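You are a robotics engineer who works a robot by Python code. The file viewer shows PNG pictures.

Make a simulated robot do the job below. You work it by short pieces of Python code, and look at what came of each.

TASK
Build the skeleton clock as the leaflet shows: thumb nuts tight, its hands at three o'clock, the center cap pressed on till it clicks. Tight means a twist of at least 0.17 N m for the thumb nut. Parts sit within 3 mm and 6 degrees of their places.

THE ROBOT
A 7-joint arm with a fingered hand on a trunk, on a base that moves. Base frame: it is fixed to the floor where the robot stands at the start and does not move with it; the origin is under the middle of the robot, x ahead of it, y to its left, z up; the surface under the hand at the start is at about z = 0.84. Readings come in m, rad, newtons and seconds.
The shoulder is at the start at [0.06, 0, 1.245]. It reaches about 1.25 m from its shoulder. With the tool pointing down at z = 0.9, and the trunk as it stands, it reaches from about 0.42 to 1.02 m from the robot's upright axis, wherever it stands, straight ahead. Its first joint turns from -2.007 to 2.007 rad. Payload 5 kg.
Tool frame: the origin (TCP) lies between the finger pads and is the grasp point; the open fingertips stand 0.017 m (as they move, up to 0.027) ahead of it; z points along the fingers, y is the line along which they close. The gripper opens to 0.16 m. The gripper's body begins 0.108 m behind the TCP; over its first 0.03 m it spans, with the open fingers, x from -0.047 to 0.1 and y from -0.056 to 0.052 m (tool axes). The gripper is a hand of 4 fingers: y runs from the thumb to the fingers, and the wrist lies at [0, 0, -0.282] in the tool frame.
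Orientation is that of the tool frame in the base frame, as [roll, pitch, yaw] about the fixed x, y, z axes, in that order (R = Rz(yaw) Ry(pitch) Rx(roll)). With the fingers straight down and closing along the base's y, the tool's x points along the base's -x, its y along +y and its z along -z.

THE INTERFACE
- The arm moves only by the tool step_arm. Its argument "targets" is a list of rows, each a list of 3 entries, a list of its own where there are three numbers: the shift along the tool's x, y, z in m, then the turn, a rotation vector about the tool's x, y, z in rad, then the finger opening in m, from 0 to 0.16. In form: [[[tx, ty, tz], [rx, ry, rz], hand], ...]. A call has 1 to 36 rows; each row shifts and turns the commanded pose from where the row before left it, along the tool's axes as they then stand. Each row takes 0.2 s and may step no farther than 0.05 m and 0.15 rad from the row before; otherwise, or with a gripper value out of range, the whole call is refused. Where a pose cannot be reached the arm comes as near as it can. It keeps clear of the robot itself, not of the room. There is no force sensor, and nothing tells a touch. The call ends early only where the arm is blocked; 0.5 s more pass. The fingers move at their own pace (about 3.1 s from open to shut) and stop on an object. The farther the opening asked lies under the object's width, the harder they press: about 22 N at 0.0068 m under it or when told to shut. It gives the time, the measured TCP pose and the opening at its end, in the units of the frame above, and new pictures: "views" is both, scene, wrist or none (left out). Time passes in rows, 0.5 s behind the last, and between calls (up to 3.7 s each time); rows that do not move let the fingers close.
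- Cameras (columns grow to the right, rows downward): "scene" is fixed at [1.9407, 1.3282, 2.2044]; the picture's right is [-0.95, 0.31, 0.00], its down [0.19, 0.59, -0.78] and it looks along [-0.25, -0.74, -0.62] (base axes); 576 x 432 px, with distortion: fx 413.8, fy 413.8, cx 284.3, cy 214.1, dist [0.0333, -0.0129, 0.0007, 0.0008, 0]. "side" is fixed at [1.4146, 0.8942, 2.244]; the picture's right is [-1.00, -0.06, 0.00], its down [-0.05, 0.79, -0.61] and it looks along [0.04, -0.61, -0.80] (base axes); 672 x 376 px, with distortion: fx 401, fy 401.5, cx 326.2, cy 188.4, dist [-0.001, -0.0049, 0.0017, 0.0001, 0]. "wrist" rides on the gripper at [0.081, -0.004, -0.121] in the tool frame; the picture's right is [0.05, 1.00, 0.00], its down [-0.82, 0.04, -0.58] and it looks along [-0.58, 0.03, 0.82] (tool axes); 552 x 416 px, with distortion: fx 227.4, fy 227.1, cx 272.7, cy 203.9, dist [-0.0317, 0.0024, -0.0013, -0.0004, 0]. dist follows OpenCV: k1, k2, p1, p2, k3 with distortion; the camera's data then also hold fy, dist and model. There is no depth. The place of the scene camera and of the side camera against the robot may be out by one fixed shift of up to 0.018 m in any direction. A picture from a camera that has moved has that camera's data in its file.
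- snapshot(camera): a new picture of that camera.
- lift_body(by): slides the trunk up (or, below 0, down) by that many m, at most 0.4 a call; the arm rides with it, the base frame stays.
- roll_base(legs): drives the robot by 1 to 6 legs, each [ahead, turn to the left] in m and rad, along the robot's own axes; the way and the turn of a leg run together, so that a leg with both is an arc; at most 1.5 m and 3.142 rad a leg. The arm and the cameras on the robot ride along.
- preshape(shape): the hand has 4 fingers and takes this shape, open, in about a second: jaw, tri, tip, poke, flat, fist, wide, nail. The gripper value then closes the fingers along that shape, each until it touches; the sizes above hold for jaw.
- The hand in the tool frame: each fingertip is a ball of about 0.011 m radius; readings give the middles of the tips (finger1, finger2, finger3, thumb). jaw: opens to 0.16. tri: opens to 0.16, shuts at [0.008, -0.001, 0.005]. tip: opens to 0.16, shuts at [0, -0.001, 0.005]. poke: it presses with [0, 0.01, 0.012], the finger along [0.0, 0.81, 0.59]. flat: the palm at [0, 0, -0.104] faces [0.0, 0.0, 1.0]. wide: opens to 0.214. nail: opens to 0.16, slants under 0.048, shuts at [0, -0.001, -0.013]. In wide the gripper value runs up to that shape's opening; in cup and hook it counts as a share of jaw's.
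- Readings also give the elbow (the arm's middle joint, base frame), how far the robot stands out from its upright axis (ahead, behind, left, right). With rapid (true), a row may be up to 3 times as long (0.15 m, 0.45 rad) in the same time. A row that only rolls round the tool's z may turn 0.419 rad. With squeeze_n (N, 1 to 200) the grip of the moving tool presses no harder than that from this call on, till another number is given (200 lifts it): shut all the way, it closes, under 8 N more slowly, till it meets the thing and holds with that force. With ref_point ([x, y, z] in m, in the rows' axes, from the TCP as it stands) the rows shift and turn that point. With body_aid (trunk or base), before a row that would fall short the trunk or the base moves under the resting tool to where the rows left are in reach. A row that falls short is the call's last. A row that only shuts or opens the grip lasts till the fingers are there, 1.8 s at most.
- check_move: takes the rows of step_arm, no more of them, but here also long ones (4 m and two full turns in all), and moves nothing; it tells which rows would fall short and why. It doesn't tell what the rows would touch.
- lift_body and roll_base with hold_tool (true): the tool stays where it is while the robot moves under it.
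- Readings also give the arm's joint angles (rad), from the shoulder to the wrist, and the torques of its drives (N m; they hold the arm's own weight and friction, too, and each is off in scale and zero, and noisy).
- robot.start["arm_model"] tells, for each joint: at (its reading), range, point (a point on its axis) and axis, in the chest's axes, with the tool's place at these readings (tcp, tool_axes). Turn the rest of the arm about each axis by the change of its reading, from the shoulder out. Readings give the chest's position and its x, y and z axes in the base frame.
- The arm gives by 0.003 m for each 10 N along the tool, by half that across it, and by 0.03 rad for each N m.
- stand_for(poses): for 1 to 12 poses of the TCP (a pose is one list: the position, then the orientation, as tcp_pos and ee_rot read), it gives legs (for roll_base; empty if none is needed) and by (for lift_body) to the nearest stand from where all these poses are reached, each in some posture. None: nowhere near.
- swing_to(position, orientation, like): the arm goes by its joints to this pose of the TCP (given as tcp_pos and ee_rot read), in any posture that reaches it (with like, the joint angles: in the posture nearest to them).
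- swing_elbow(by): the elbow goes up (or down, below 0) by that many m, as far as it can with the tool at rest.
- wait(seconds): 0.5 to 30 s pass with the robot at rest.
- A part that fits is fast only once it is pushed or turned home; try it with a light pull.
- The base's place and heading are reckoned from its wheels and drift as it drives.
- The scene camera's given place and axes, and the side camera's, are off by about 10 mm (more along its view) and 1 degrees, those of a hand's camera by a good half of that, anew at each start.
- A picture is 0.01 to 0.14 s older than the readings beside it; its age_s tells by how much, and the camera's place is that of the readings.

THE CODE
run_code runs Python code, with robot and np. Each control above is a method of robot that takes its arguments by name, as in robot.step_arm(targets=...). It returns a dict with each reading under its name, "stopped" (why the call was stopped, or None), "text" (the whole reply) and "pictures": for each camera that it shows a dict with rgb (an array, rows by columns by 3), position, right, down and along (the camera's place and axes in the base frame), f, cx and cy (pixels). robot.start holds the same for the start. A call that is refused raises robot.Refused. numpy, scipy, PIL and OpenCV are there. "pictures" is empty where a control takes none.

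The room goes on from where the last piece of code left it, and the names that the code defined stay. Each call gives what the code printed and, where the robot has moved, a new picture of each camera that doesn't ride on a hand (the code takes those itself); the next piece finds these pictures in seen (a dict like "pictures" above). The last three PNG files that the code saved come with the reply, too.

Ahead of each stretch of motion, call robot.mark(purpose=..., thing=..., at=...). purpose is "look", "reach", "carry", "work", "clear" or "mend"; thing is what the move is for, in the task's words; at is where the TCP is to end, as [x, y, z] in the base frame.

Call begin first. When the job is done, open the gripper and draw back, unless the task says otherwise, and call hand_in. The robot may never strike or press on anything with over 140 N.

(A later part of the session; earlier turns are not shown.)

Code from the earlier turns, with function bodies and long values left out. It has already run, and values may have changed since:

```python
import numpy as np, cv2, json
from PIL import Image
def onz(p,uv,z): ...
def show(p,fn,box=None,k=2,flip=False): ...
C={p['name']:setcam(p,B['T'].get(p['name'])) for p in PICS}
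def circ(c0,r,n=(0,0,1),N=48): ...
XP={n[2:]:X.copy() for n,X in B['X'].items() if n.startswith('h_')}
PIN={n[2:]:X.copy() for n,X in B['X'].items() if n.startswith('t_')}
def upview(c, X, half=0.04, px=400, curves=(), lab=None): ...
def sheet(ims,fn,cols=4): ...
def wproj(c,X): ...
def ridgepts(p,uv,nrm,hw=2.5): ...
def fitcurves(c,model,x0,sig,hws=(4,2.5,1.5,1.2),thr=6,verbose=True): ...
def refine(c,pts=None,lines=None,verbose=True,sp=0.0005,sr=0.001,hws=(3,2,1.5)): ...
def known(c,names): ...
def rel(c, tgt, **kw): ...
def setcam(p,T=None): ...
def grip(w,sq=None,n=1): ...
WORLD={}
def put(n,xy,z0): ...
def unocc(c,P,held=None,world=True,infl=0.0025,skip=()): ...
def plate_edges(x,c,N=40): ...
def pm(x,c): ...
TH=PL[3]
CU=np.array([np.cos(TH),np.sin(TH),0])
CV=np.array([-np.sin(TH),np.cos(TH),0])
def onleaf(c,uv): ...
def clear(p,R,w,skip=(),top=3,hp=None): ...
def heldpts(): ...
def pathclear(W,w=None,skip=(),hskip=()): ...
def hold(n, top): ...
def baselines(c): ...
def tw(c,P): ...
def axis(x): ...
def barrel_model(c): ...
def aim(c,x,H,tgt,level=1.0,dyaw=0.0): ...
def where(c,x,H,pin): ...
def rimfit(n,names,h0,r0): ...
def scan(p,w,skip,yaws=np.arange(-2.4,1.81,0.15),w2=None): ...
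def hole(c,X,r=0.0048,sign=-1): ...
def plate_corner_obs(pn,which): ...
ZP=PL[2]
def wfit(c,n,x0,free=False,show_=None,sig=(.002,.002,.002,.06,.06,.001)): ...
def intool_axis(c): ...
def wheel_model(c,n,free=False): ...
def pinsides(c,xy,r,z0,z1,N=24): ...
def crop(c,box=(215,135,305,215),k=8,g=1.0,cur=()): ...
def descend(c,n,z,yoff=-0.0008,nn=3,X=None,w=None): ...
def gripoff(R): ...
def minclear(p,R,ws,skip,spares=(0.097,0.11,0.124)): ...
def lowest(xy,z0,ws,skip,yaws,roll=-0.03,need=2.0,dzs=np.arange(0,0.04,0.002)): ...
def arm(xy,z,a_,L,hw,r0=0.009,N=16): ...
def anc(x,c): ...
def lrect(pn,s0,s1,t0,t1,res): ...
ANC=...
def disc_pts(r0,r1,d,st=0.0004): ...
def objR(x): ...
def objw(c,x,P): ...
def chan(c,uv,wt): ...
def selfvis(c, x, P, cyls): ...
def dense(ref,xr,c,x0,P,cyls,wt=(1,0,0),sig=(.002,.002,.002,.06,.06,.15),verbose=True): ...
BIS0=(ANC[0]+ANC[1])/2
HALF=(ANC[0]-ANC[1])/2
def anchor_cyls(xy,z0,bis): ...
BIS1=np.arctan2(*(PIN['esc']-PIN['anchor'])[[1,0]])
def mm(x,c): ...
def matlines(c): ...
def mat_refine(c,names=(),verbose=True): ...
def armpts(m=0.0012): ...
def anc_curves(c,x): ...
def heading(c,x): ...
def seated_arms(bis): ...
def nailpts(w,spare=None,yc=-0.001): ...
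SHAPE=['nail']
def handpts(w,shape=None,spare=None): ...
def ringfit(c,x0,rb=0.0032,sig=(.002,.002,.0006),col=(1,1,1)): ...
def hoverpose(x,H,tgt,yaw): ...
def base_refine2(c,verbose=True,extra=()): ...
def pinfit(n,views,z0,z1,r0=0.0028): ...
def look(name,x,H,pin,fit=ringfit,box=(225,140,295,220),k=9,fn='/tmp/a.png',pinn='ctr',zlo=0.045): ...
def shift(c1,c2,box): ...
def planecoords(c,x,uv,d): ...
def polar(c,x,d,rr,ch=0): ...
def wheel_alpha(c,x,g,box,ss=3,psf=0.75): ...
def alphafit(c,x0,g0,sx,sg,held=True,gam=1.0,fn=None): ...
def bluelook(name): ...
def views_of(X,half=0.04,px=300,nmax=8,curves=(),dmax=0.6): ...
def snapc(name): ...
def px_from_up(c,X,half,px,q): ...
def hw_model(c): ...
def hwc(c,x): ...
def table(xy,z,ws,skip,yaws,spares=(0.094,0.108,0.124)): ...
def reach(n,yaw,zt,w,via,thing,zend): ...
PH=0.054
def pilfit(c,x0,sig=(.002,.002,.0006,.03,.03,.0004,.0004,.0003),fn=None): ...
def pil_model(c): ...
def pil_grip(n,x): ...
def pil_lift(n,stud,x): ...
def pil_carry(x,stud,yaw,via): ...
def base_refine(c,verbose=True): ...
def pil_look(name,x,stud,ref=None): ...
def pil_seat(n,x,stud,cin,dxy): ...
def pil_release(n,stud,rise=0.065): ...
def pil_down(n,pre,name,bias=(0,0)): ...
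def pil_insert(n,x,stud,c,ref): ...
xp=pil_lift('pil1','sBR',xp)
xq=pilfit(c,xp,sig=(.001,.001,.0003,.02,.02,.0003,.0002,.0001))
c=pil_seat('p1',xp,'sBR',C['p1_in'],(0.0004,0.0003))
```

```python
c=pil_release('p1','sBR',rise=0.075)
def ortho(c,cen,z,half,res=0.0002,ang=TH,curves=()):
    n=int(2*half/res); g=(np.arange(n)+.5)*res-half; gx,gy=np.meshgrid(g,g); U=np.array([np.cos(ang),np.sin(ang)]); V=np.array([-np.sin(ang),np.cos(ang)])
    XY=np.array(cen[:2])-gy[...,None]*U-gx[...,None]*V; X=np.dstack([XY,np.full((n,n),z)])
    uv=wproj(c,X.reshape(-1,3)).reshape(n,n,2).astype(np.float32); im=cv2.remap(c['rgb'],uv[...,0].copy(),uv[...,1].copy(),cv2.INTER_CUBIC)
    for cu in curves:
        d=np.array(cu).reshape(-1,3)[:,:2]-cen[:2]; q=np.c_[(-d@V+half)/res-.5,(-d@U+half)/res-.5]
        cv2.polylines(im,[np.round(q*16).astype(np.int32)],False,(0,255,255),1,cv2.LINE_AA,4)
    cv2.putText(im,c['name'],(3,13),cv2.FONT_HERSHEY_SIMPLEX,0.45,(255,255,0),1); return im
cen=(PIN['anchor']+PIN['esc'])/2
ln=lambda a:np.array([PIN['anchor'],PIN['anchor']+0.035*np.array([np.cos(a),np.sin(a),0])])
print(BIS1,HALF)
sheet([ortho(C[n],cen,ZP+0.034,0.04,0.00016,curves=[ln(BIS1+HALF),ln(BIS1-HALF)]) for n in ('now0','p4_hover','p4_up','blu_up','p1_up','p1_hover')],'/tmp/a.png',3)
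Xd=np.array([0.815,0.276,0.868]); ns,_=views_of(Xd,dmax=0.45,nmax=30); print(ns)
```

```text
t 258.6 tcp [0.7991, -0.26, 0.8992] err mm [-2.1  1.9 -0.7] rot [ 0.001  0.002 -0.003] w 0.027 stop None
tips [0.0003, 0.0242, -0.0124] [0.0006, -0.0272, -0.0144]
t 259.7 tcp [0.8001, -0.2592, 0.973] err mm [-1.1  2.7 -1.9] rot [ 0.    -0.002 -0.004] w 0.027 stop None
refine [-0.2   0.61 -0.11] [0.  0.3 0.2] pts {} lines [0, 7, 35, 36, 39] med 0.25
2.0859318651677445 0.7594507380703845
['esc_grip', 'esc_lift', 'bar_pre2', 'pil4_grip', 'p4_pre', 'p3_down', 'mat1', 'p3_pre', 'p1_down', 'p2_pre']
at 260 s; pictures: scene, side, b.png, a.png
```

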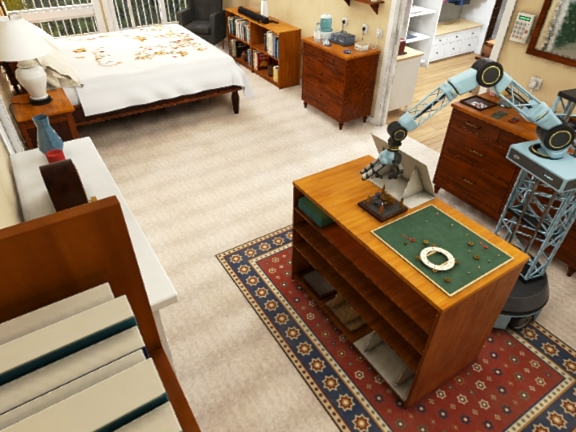

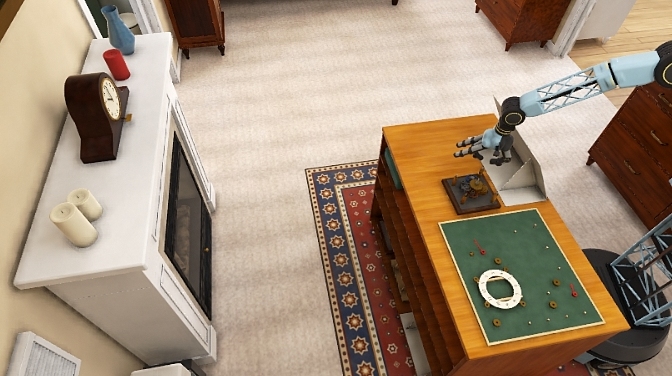

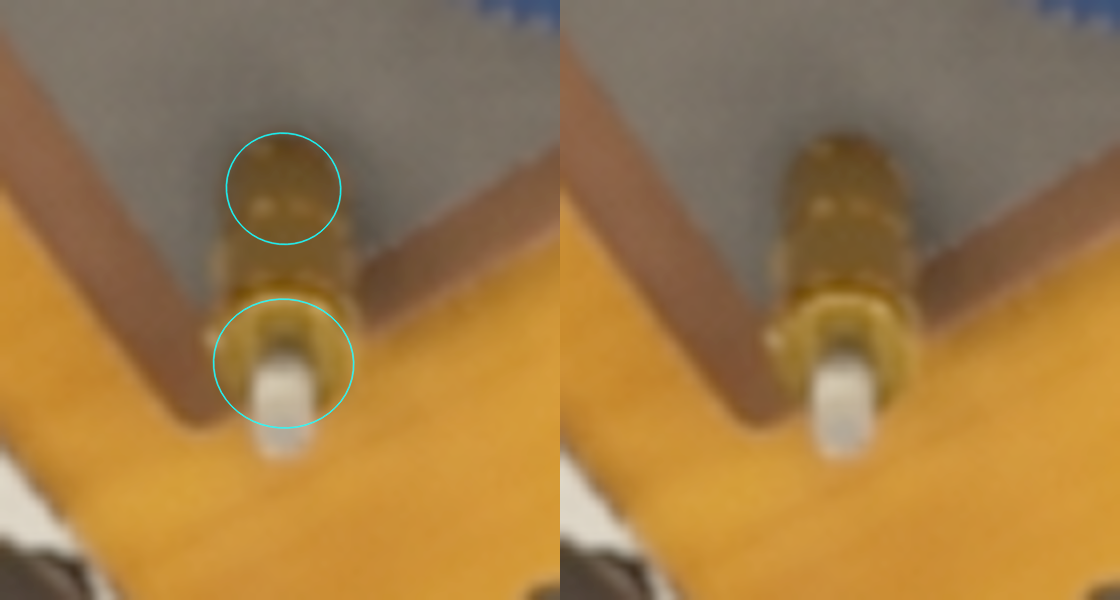

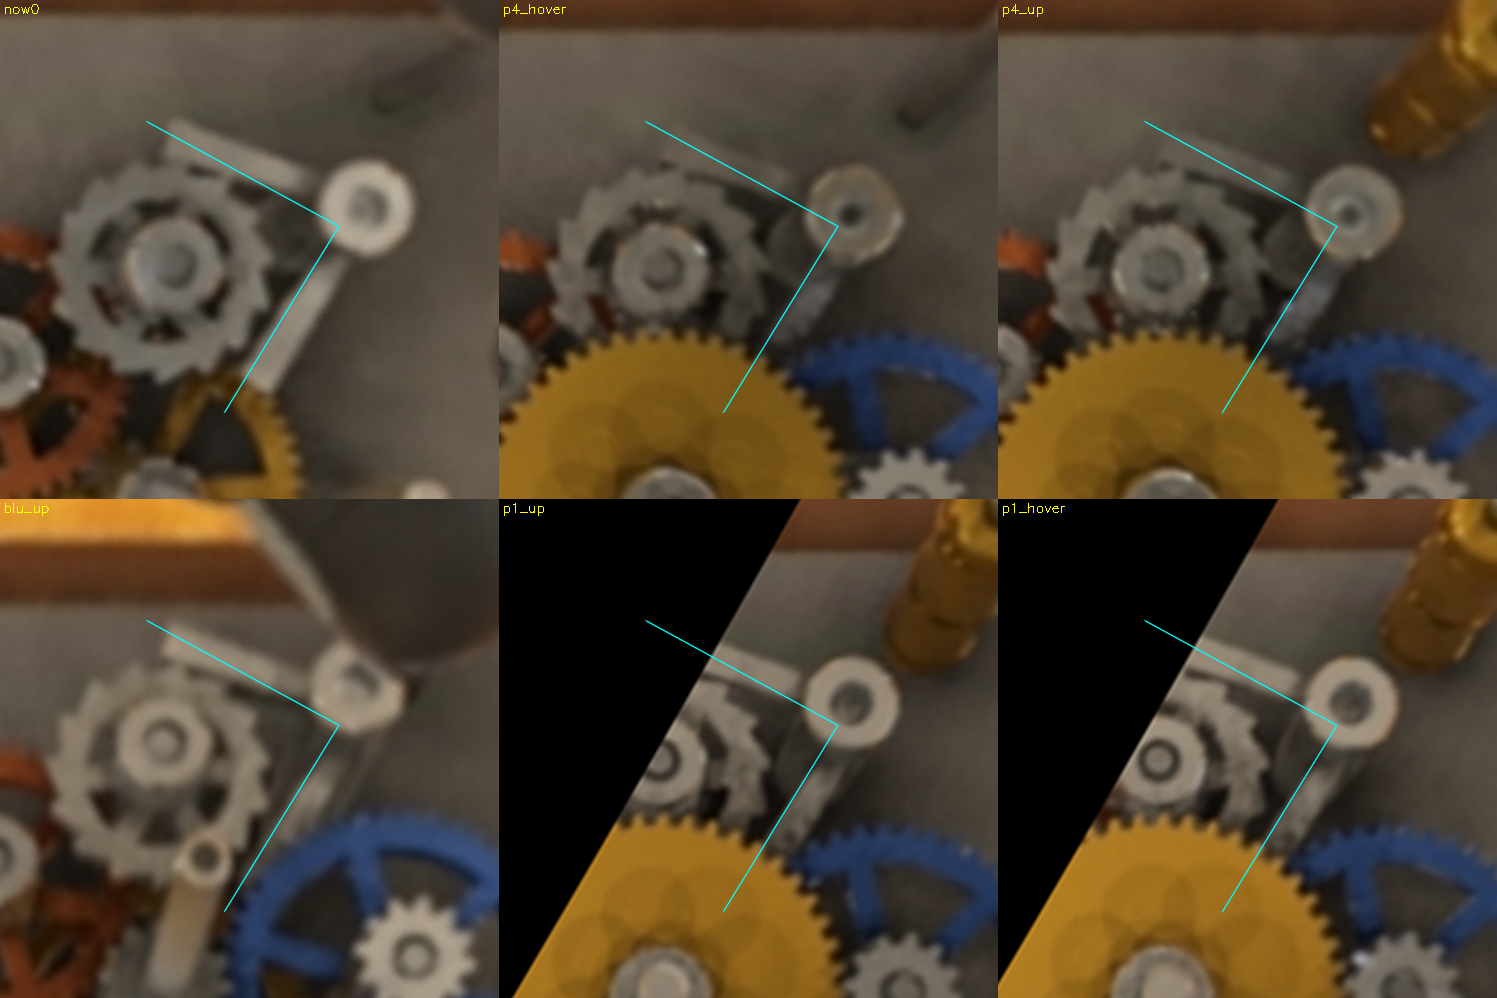

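```python
print(ANC,BIS0,HALF,BIS1,np.arctan2(*(PIN['esc']-PIN['anchor'])[1::-1]))
ims=[]
for n in ('anc_up','can_up','blu_up','p4_hover','p4_up','p1_up'):
    c=C[n]; u=wproj(c,np.r_[cen[:2],ZP+0.034])[0]; k=np.linalg.norm(c['position']-cen)/0.2
    ims.append(cv2.resize(crop(c,(u[0]-40/k,u[1]-40/k,u[0]+40/k,u[1]+40/k),8,1.3,seated_arms(BIS1)),(600,600)))
sheet(ims,'/tmp/a.png',3)
```

```text
[2.5567 1.0378 0.0311 0.0028 0.0357] 1.7972522407262104 0.7594507380703845 2.0859318651677445 2.0859318651677445
at 260 s; pictures: a.png
```

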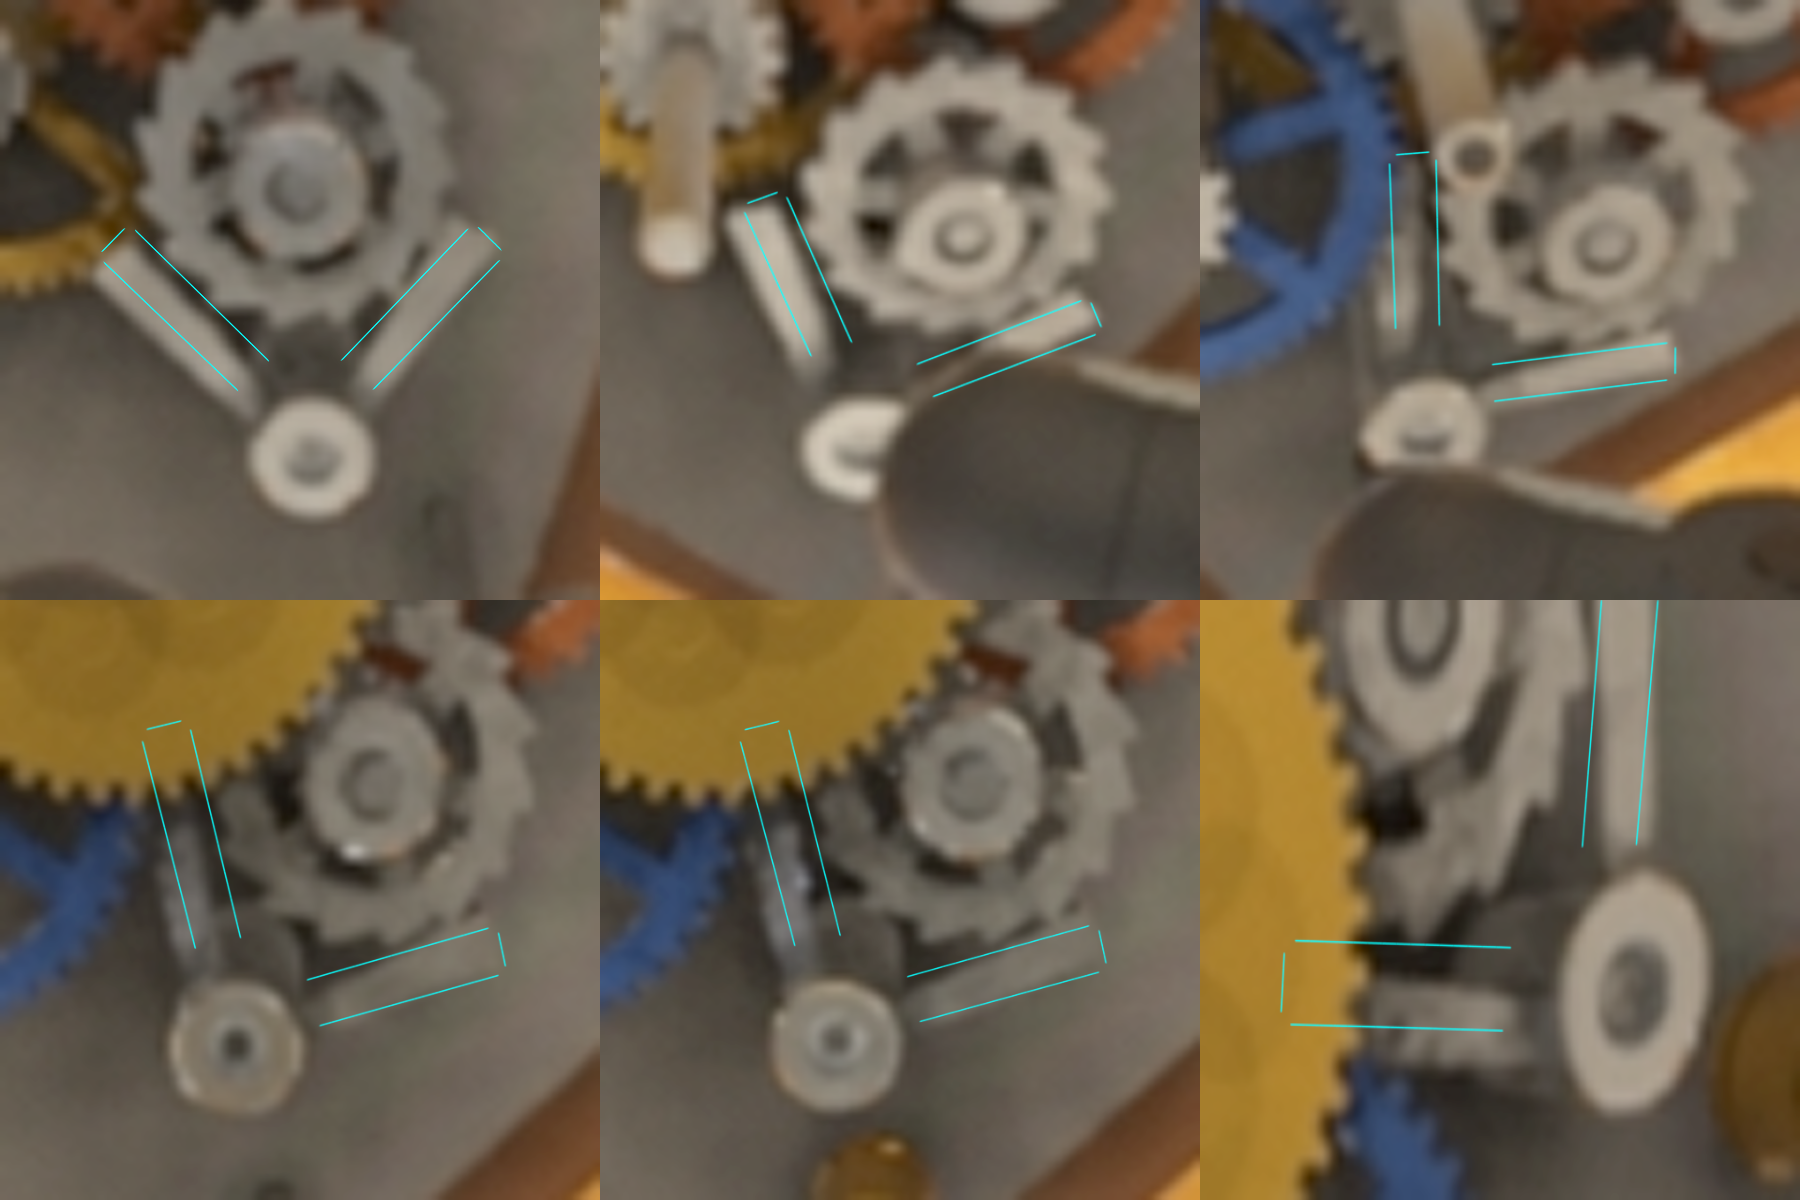

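```python
def arms2(x):
    bis,h,e,hw,z,L,ax_,ay_=x; out=[]
    for s in (1,-1):
        a_=bis+s*h; sd=np.array([-np.sin(a_),np.cos(a_)])*s*e
        out+=arm(np.array([ax_,ay_])+sd,z,a_,L,hw,r0=0.012)
    return out
MKa={}
def am(x,cc):
    cur=arms2(x)+[circ([x[6],x[7],ZP+0.0442],0.007,N=30)]
    if cc['name'] not in MKa:
        sh=SHAPE[0]; SHAPE[0]='tip' if cc['name'].startswith('anc') else 'nail'
        skip=['anchor','esc','pin_anchor','pin_esc','centre','copper']+(['hourw'] if not cc['name'].startswith('p') else [])+(['blue'] if cc['name'][:3] in('anc','can') else [])+[k for k in WORLD if k.startswith('pil_') and not cc['name'].startswith('p1')]
        MKa[cc['name']]=[unocc(cc,P,held=[],skip=skip,infl=0.0008) for P in cur]; SHAPE[0]=sh
    return [(P,(-1,-1,-1) if False else 'edge',m) for P,m in zip(cur,MKa[cc['name']])]
VS=['anc_up','can_up','blu_up','p4_hover','p1_up','p1_hover']
xa2=fitcurves([C[n] for n in VS],am,[BIS1+0.04,HALF,0.001,0.0025,ZP+0.035,0.031,*PIN['anchor'][:2]],[.1,.1,.002,.0005,.001,.001,.0004,.0004],hws=(2,1.5,1.2,1.0),thr=8)
print('heading off deg',np.degrees(xa2[0]-BIS1))
ims=[]
for n in VS:
    c=C[n]; u=wproj(c,np.r_[cen[:2],ZP+0.034])[0]; k=np.linalg.norm(c['position']-cen)/0.2
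    ims.append(cv2.resize(crop(c,(u[0]-40/k,u[1]-40/k,u[0]+40/k,u[1]+40/k),8,1.3,[P for P,k_,m in am(xa2,c)]),(600,600)))
sheet(ims,'/tmp/a.png',3)
for n in VS[:3]: print(n,np.degrees(fitcurves([C[n]],am,xa2,[.1,1e-5,1e-6,1e-6,1e-6,1e-6,.0003,.0003],hws=(1.5,1.2,1.0),thr=8,verbose=False)[0]-BIS1))
```

```text
fit [ 2.1488  0.6601  0.0027  0.0025  0.9002  0.0306  0.8871 -0.1961] sd [0.0024 0.0061 0.0001 0.     0.0002 0.0001 0.     0.    ] n [16, 16, 5, 16, 16, 5, 31, 16, 16, 5, 11, 3, 5, 18, 3, 13, 0, 16, 16, 5, 22, 6, 11, 0, 16, 15, 3, 31, 5, 10, 0, 9, 8, 0, 31, 5, 10, 0, 11, 10, 0, 31] med px 0.18
heading off deg 3.6043801612682906
anc_up 3.9676999954100496
can_up 3.4687118345317285
blu_up 3.0421288335453505
at 260 s; pictures: a.png
```

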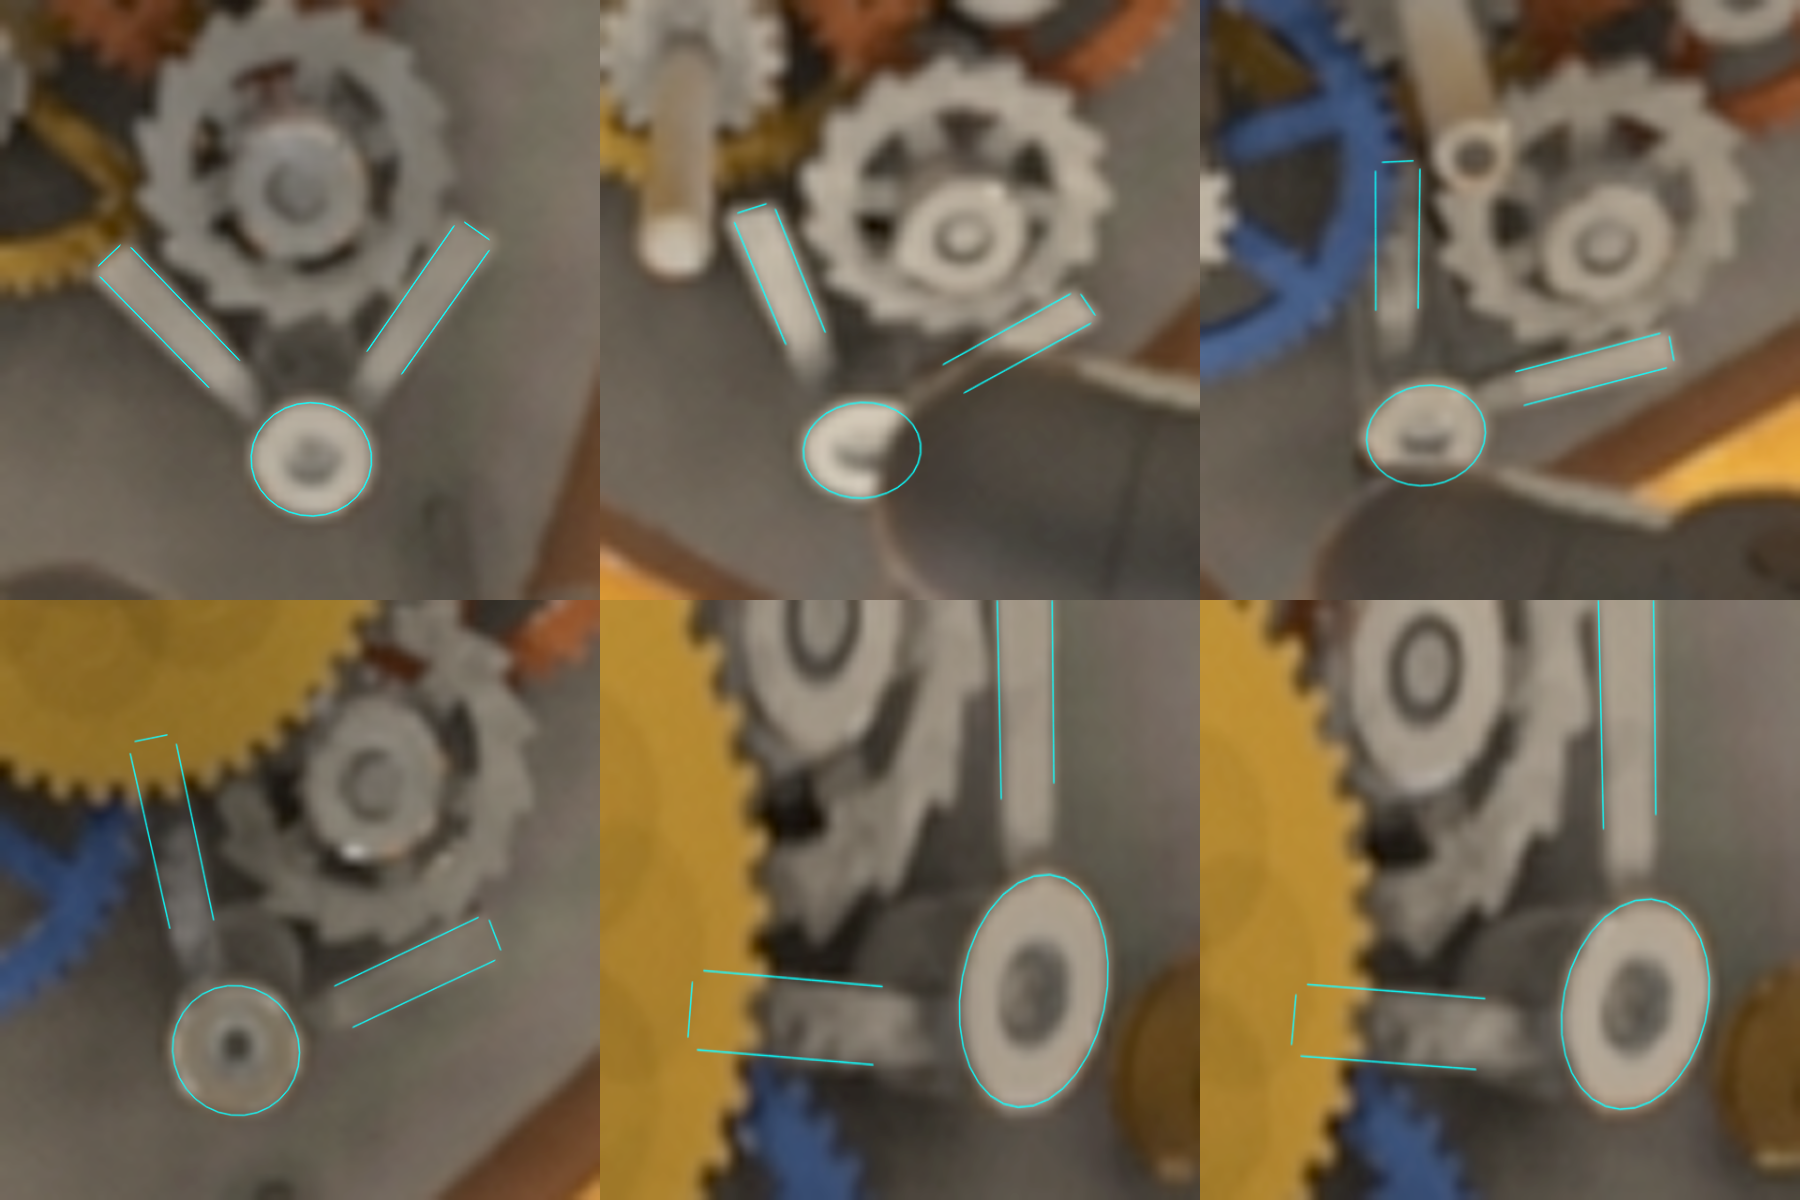

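```python
Xd=np.array([0.815,0.276,0.868])
NS=['esc_grip','bar_pre2','pil4_grip','mat1','can_pre','start']
sheet([ortho(C[n],Xd,0.868,0.115,0.0004) for n in NS],'/tmp/a.png',3)
ims=[upview(C[n],Xd-[0,0,0.005],0.11,800) for n in ('esc_grip','bar_pre2','p3_down','p1_down')]
sheet(ims,'/tmp/b.png',2)
Image.fromarray(np.hstack([lrect('leaf2',0.325,0.405,-0.012,0.078,0.00012),lrect('leaf3',0.325,0.405,0.078,0.168,0.00012)])).save('/tmp/c.png')
```

```text
Traceback (most recent call last):
  File "code185", line 6, in <module>
    Image.fromarray(np.hstack([lrect('leaf2',0.325,0.405,-0.012,0.078,0.00012),lrect('leaf3',0.325,0.405,0.078,0.168,0.00012)])).save('/tmp/c.png')
                    ~~~~~~~~~^^^^^^^^^^^^^^^^^^^^^^^^^^^^^^^^^^^^^^^^^^^^^^^^^^^^^^^^^^^^^^^^^^^^^^^^^^^^^^^^^^^^^^^^^^^^^^^^^^
ValueError: all the input array dimensions except for the concatenation axis must match exactly, but along dimension 0, the array at index 0 has size 750 and the array at index 1 has size 751
at 260 s; pictures: a.png, b.png
```

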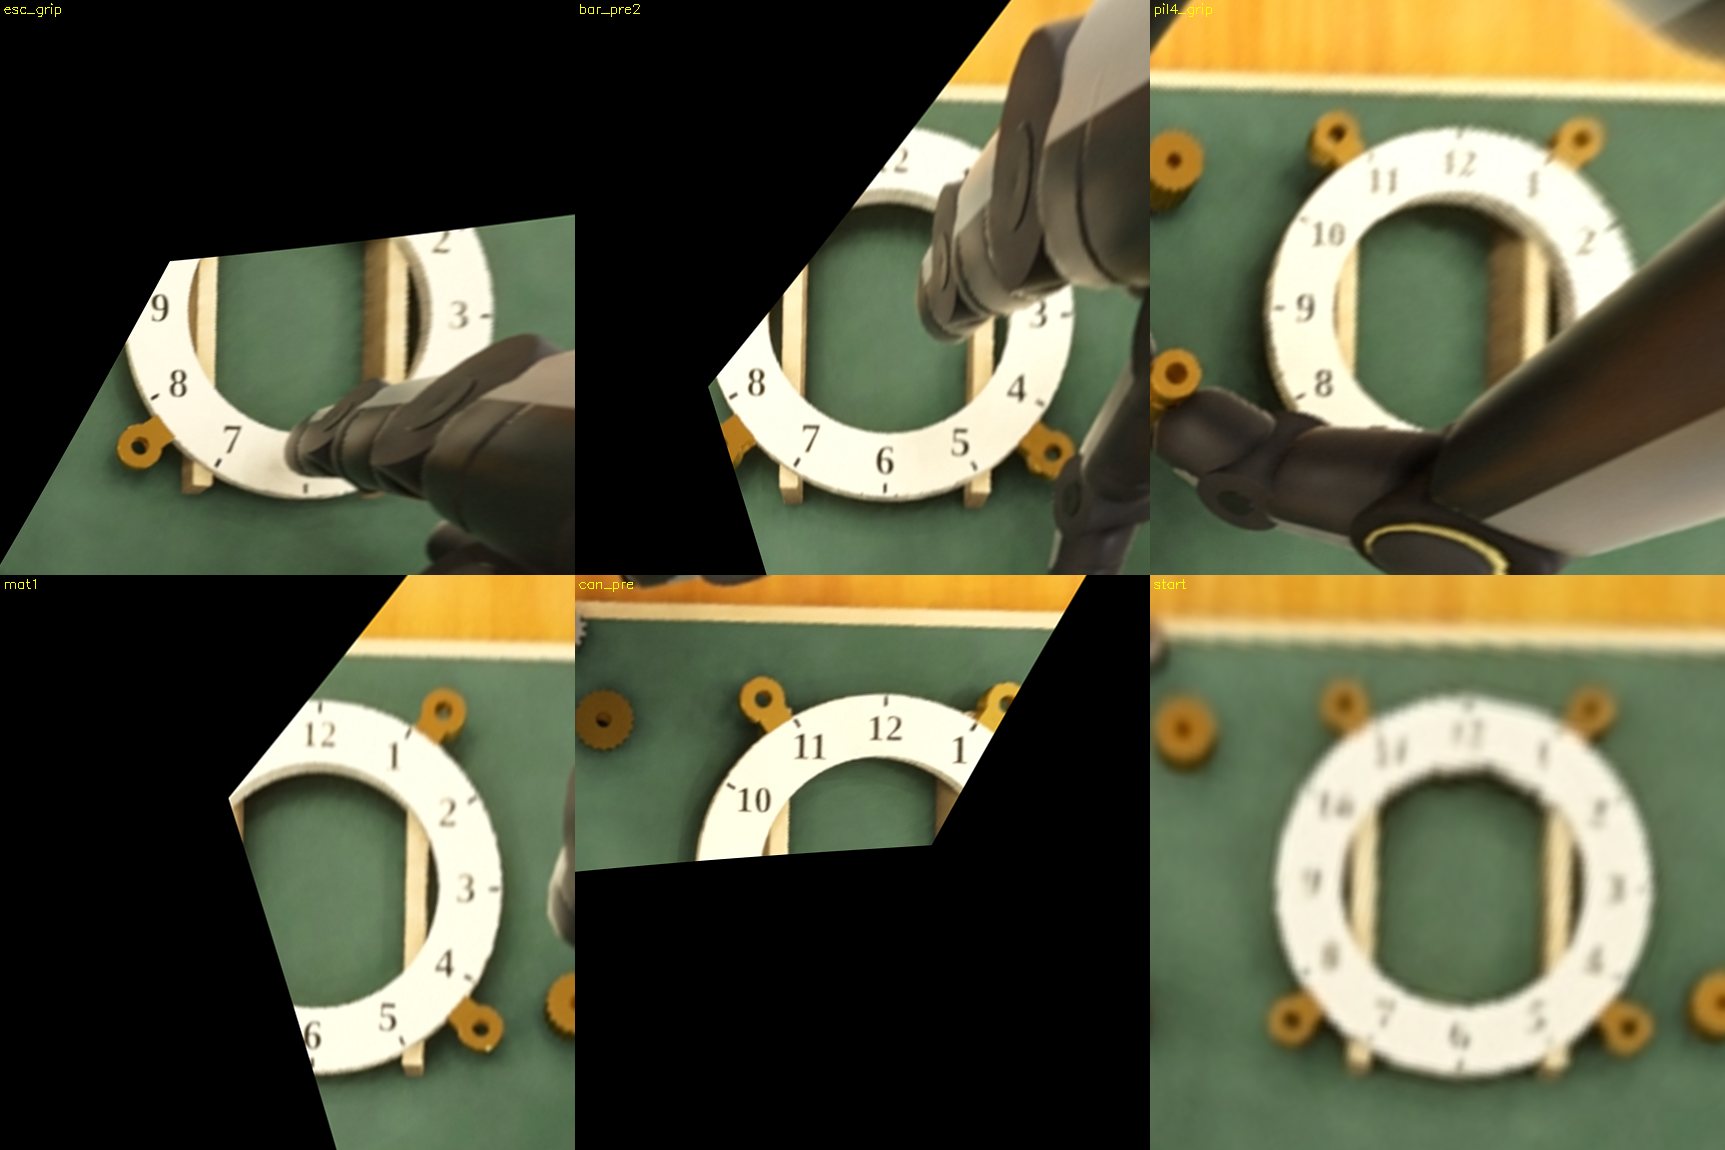

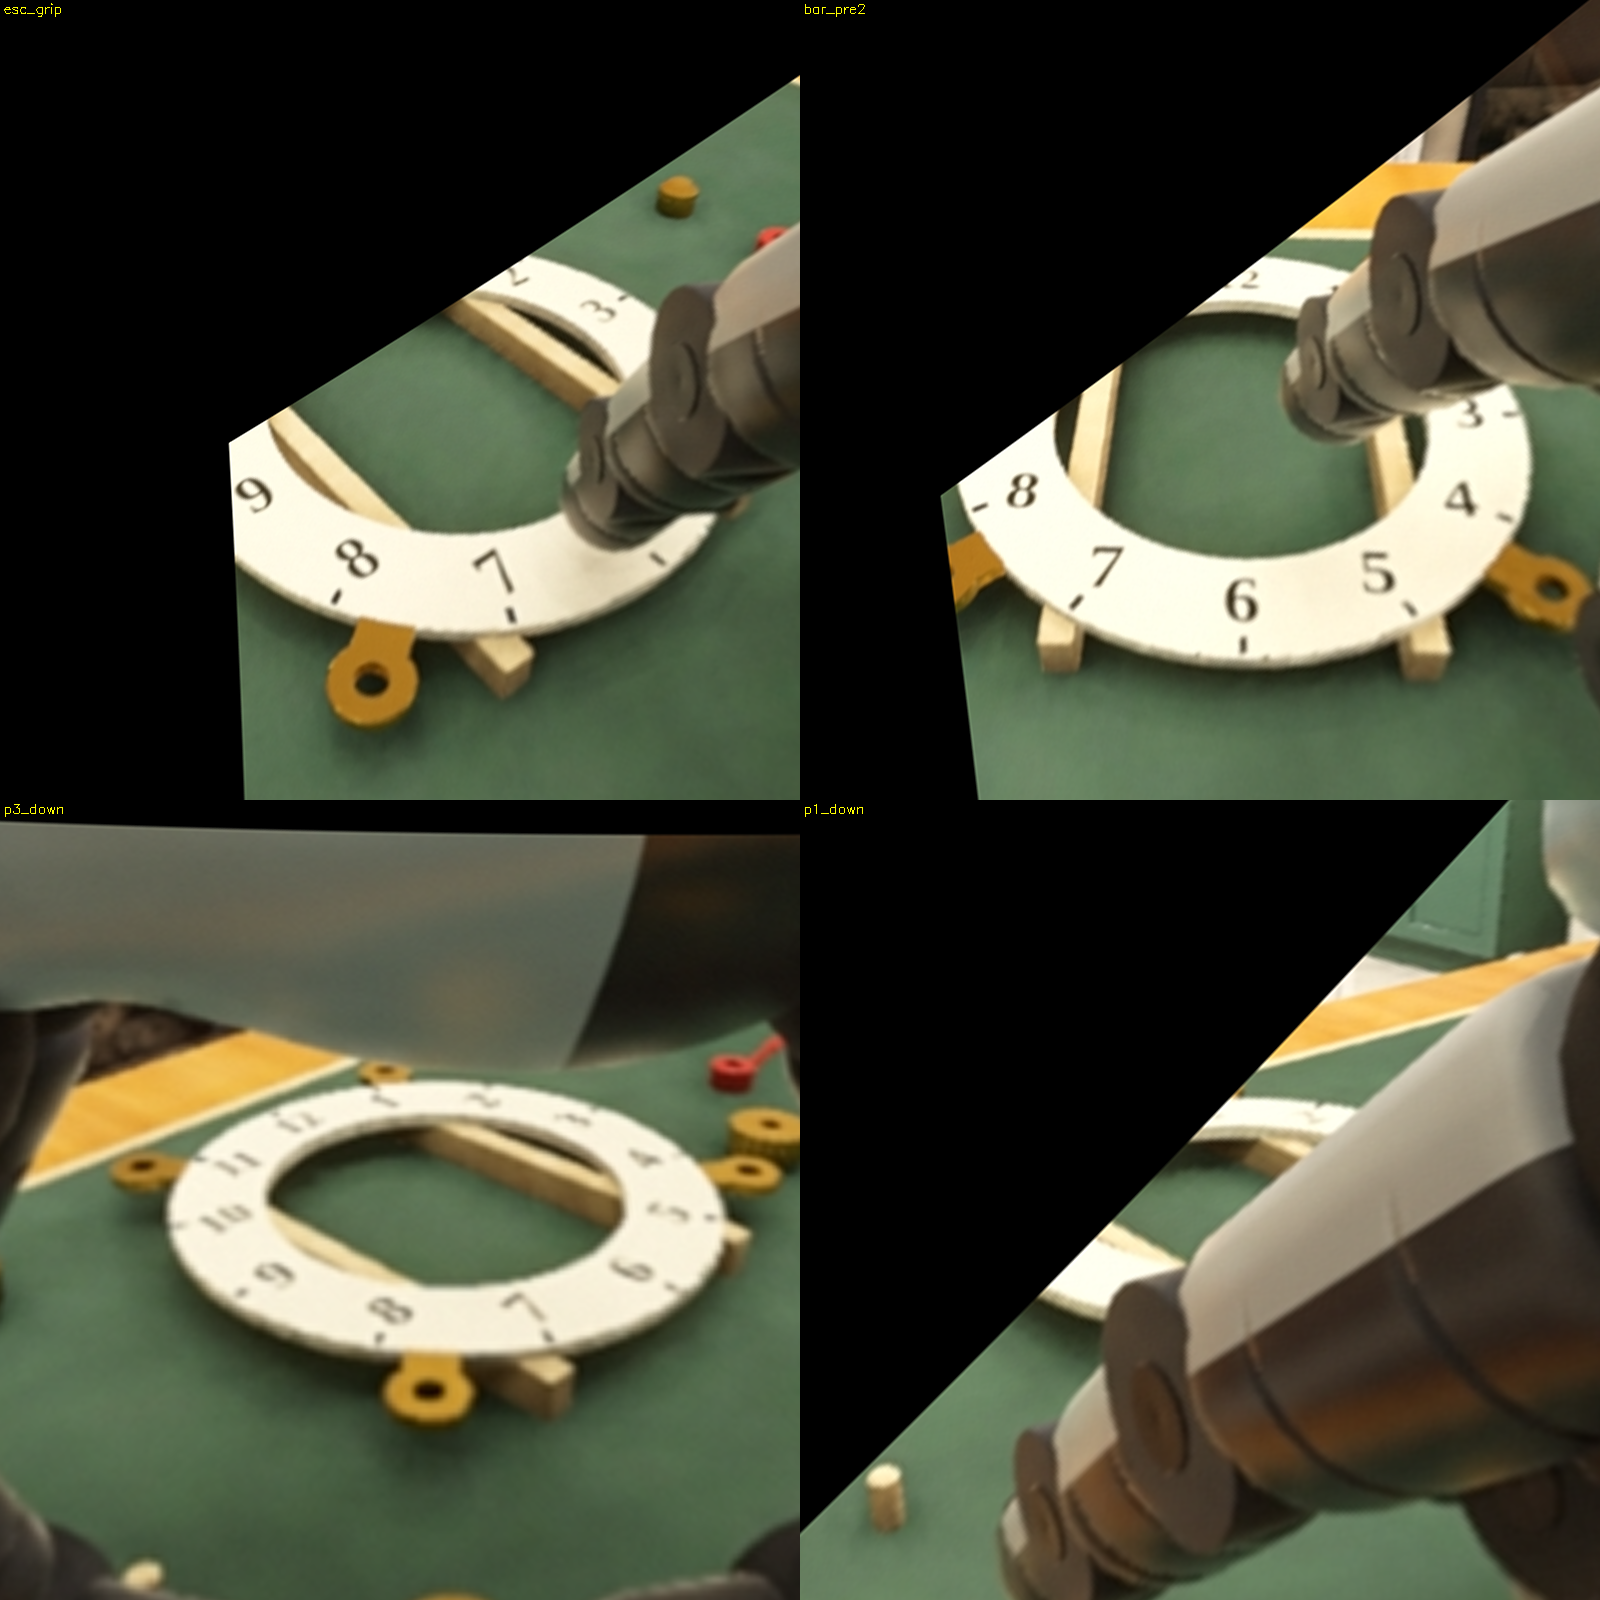

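```python
cc0=np.mean([PIN[n][:2] for n in ('sBL','sBR','sTL','sTR')],0)
UVs={n:np.array([(PIN[n][:2]-PIN['ctr'][:2])@CU[:2],(PIN[n][:2]-PIN['ctr'][:2])@CV[:2]]) for n in ('sBL','sBR','sTL','sTR')}
print({k:np.round(v*1e3,2).tolist() for k,v in UVs.items()},{k:round(np.hypot(*v)*1e3,2) for k,v in UVs.items()})
EARS=['sBL','sBR','sTL','sTR']
MKd={}
def dial_curves(x):
    cx,cy,z,th,Ro,Ri,de,rh,ub,vb,ut,vt=x; U=np.array([np.cos(th),np.sin(th),0]); V=np.array([-np.sin(th),np.cos(th),0]); o=np.array([cx,cy,z])
    cur=[circ(o,Ro,N=160),circ(o,Ri,N=120)]
    for u,v in ((ub,vb),(ub,-vb),(ut,vt),(ut,-vt)): cur.append(circ(o+u*U+v*V-[0,0,de],rh,N=20))
    return cur
def dm(x,cc):
    cur=dial_curves(x)
    if cc['name'] not in MKd:
        sh=SHAPE[0]; SHAPE[0]=cc.get('shp','nail' if cc['name'][:3] in('can','blu') else 'tip'); ms=[]
        for i,P in enumerate(cur):
            m=unocc(cc,P,held=[(0,0,0.03,-0.03,0.04)],world=False,infl=0.004); cen_=P.mean(0); rad=P-cen_; far=((P-cc['position'])[:,:2]*rad[:,:2]).sum(1)>0
            m&=far if i==0 else ~far if i==1 else m.all()
            ms.append(m)
        MKd[cc['name']]=ms; SHAPE[0]=sh
    return [(P,k,m) for P,k,m in zip(cur,[(-1,-1,-1),(1,1,1)]+[(1,0.5,0)]*4,MKd[cc['name']])]
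NS=['esc_grip','esc_lift','bar_pre2','pil4_grip','p4_pre','p3_down','p3_pre','mat1','can_pre','can_down','hw_pre','hw_down']
x0=[0.8115,0.2655,0.8675,TH-0.02,0.075,0.0475,0.0015,0.0035,-0.0557,0.0677,0.0716,0.0497]
Xo=onz(C['mat1'],wproj(C['mat1'],np.array([0.815,0.276,0.868])-0.0105*CU-0.0105*CV)[0],0.868); x0[:2]=Xo[:2]; print(Xo)
xd=fitcurves([C[n] for n in NS],dm,x0,[.003,.003,.002,.03,.002,.002,.001,.0005,.001,.001,.001,.001],hws=(4,2.5,1.5,1.2),thr=15)
sheet([ortho(C[n],xd,xd[2],0.105,0.0004,curves=dial_curves(xd)) for n in ('esc_grip','bar_pre2','pil4_grip','mat1','can_pre','hw_pre')],'/tmp/a.png',3)
```

```text
{'sBL': [-55.78, 67.89], 'sBR': [-55.77, -67.52], 'sTL': [71.77, 49.82], 'sTR': [71.63, -49.94]} {'sBL': np.float64(87.86), 'sBR': np.float64(87.58), 'sTL': np.float64(87.36), 'sTR': np.float64(87.32)}
[0.8075 0.2632 0.868 ]
fit [ 0.8086  0.2636  0.864   0.2343  0.0764  0.0455 -0.0046  0.0032 -0.0612  0.0661  0.0638  0.0494] sd [0.0001 0.0001 0.0002 0.0009 0.0001 0.0001 0.0002 0.0001 0.0001 0.0001 0.0002 0.0001] n [3, 16, 12, 0, 0, 0, 3, 16, 13, 0, 0, 0, 0, 3, 0, 0, 0, 0, 0, 10, 0, 0, 13, 0, 0, 0, 0, 0, 10, 16, 4, 11, 0, 19, 0, 0, 3, 13, 0, 18, 14, 17, 2, 8, 0, 15, 0, 9, 1, 0, 0, 0, 7, 0, 1, 0, 0, 0, 7, 0, 1, 0, 0, 0, 0, 0, 0, 0, 0, 0, 0, 0] med px 0.54
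at 260 s; pictures: a.png
```

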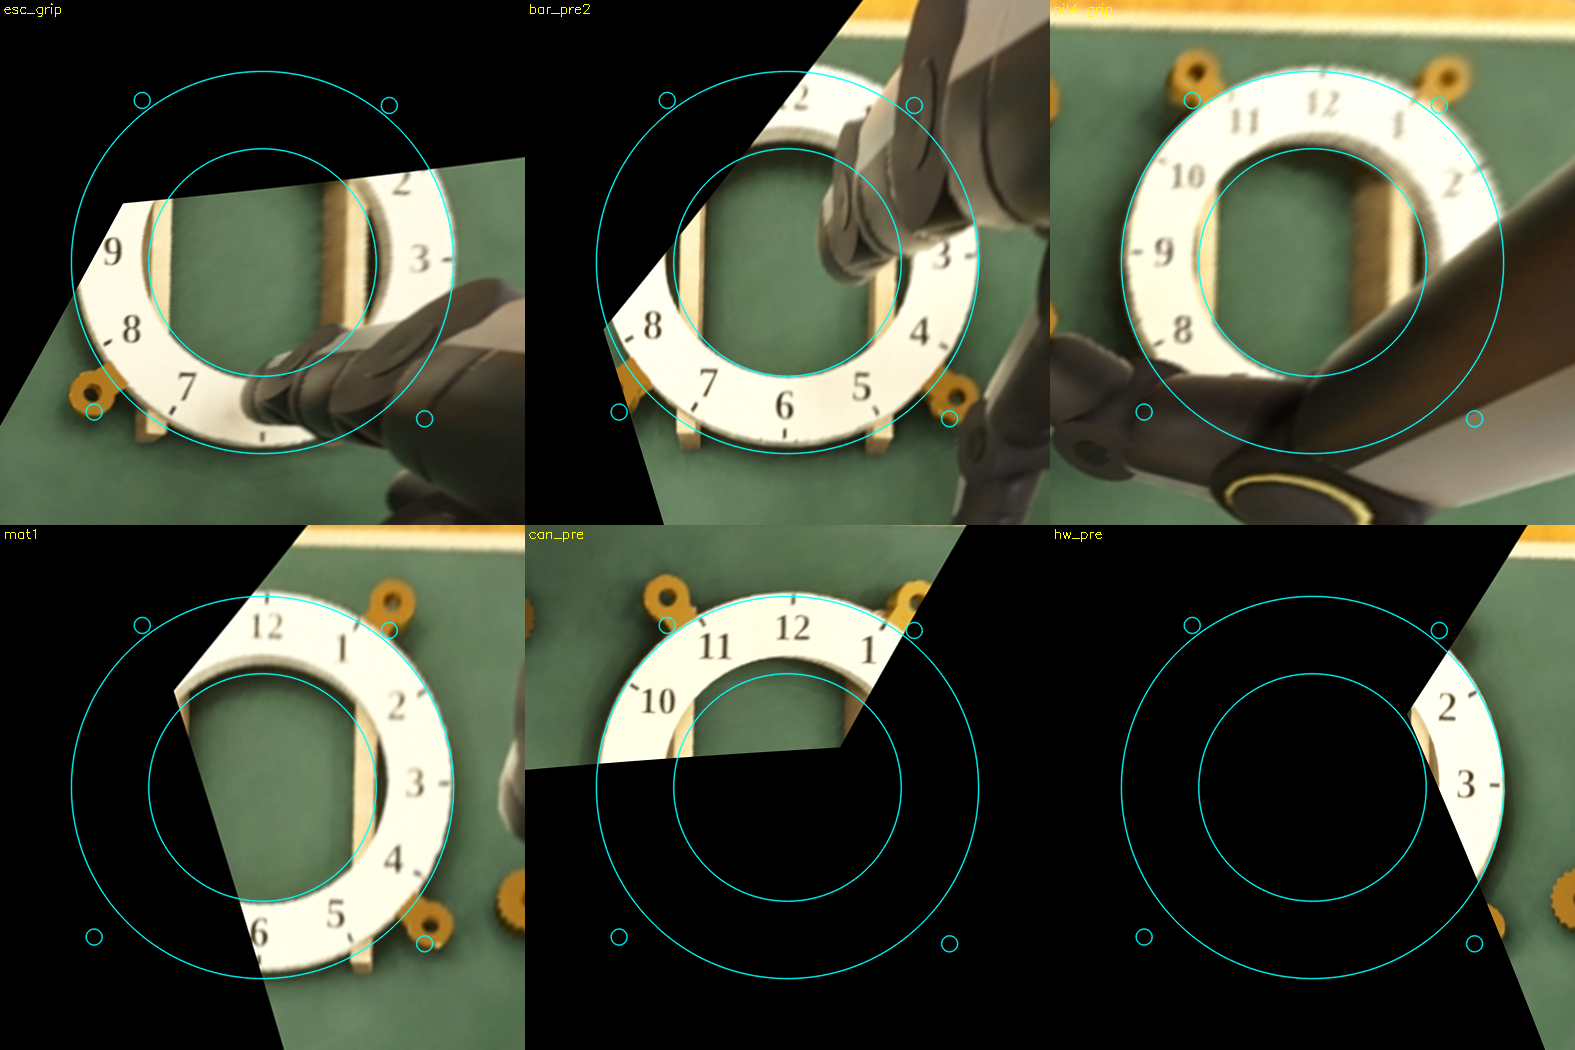

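```python
def rigid(A,B):
    A=np.array(A);B=np.array(B); a=A-A.mean(0); b=B-B.mean(0); th=np.arctan2((a[:,0]*b[:,1]-a[:,1]*b[:,0]).sum(),(a*b).sum()); R2=np.array([[np.cos(th),-np.sin(th)],[np.sin(th),np.cos(th)]]); t=B.mean(0)-R2@A.mean(0); return th,t,(A@R2.T+t-B)*1e3
th,t,e=rigid([UVs[n] for n in ('sBL','sBR','sTR')],[XP[n][:2] for n in ('dBL','dBR','dTR')]); print(th,t,e)
MKd.clear(); x0=[t[0],t[1],0.8665,th,0.075,0.0495,0.0005,0.0035,-0.0558,0.0677,0.0717,0.0499]
xd=fitcurves([C[n] for n in NS],dm,x0,[.002,.002,.002,.02,.002,.002,.001,.0005,.0003,.0003,.0003,.0003],hws=(3,2,1.5,1.2),thr=15)
sheet([ortho(C[n],xd,xd[2],0.105,0.0004,curves=dial_curves(xd)) for n in ('esc_grip','bar_pre2','pil4_grip','mat1','can_pre','hw_pre')],'/tmp/a.png',3)
```

```text
0.23582501632726174 [0.8104 0.2636] [[-0.2247  0.0546]
 [ 0.3893  0.2424]
 [-0.1646 -0.297 ]]
fit [ 0.8111  0.2638  0.8665  0.2269  0.0796  0.0485  0.0015  0.001  -0.0562  0.068   0.0717  0.0493] sd [0.0001 0.0001 0.0002 0.0014 0.0002 0.0001 0.0002 0.0001 0.0003 0.0002 0.0002 0.0001] n [0, 9, 0, 0, 0, 0, 1, 13, 0, 0, 0, 0, 0, 2, 0, 2, 0, 0, 3, 9, 0, 0, 15, 0, 4, 0, 0, 0, 16, 20, 16, 9, 10, 19, 0, 0, 11, 13, 0, 14, 20, 21, 2, 6, 0, 3, 0, 5, 2, 5, 0, 0, 0, 0, 0, 1, 0, 0, 4, 0, 0, 6, 0, 0, 0, 0, 0, 0, 0, 0, 0, 0] med px 0.24
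at 260 s; pictures: a.png
```

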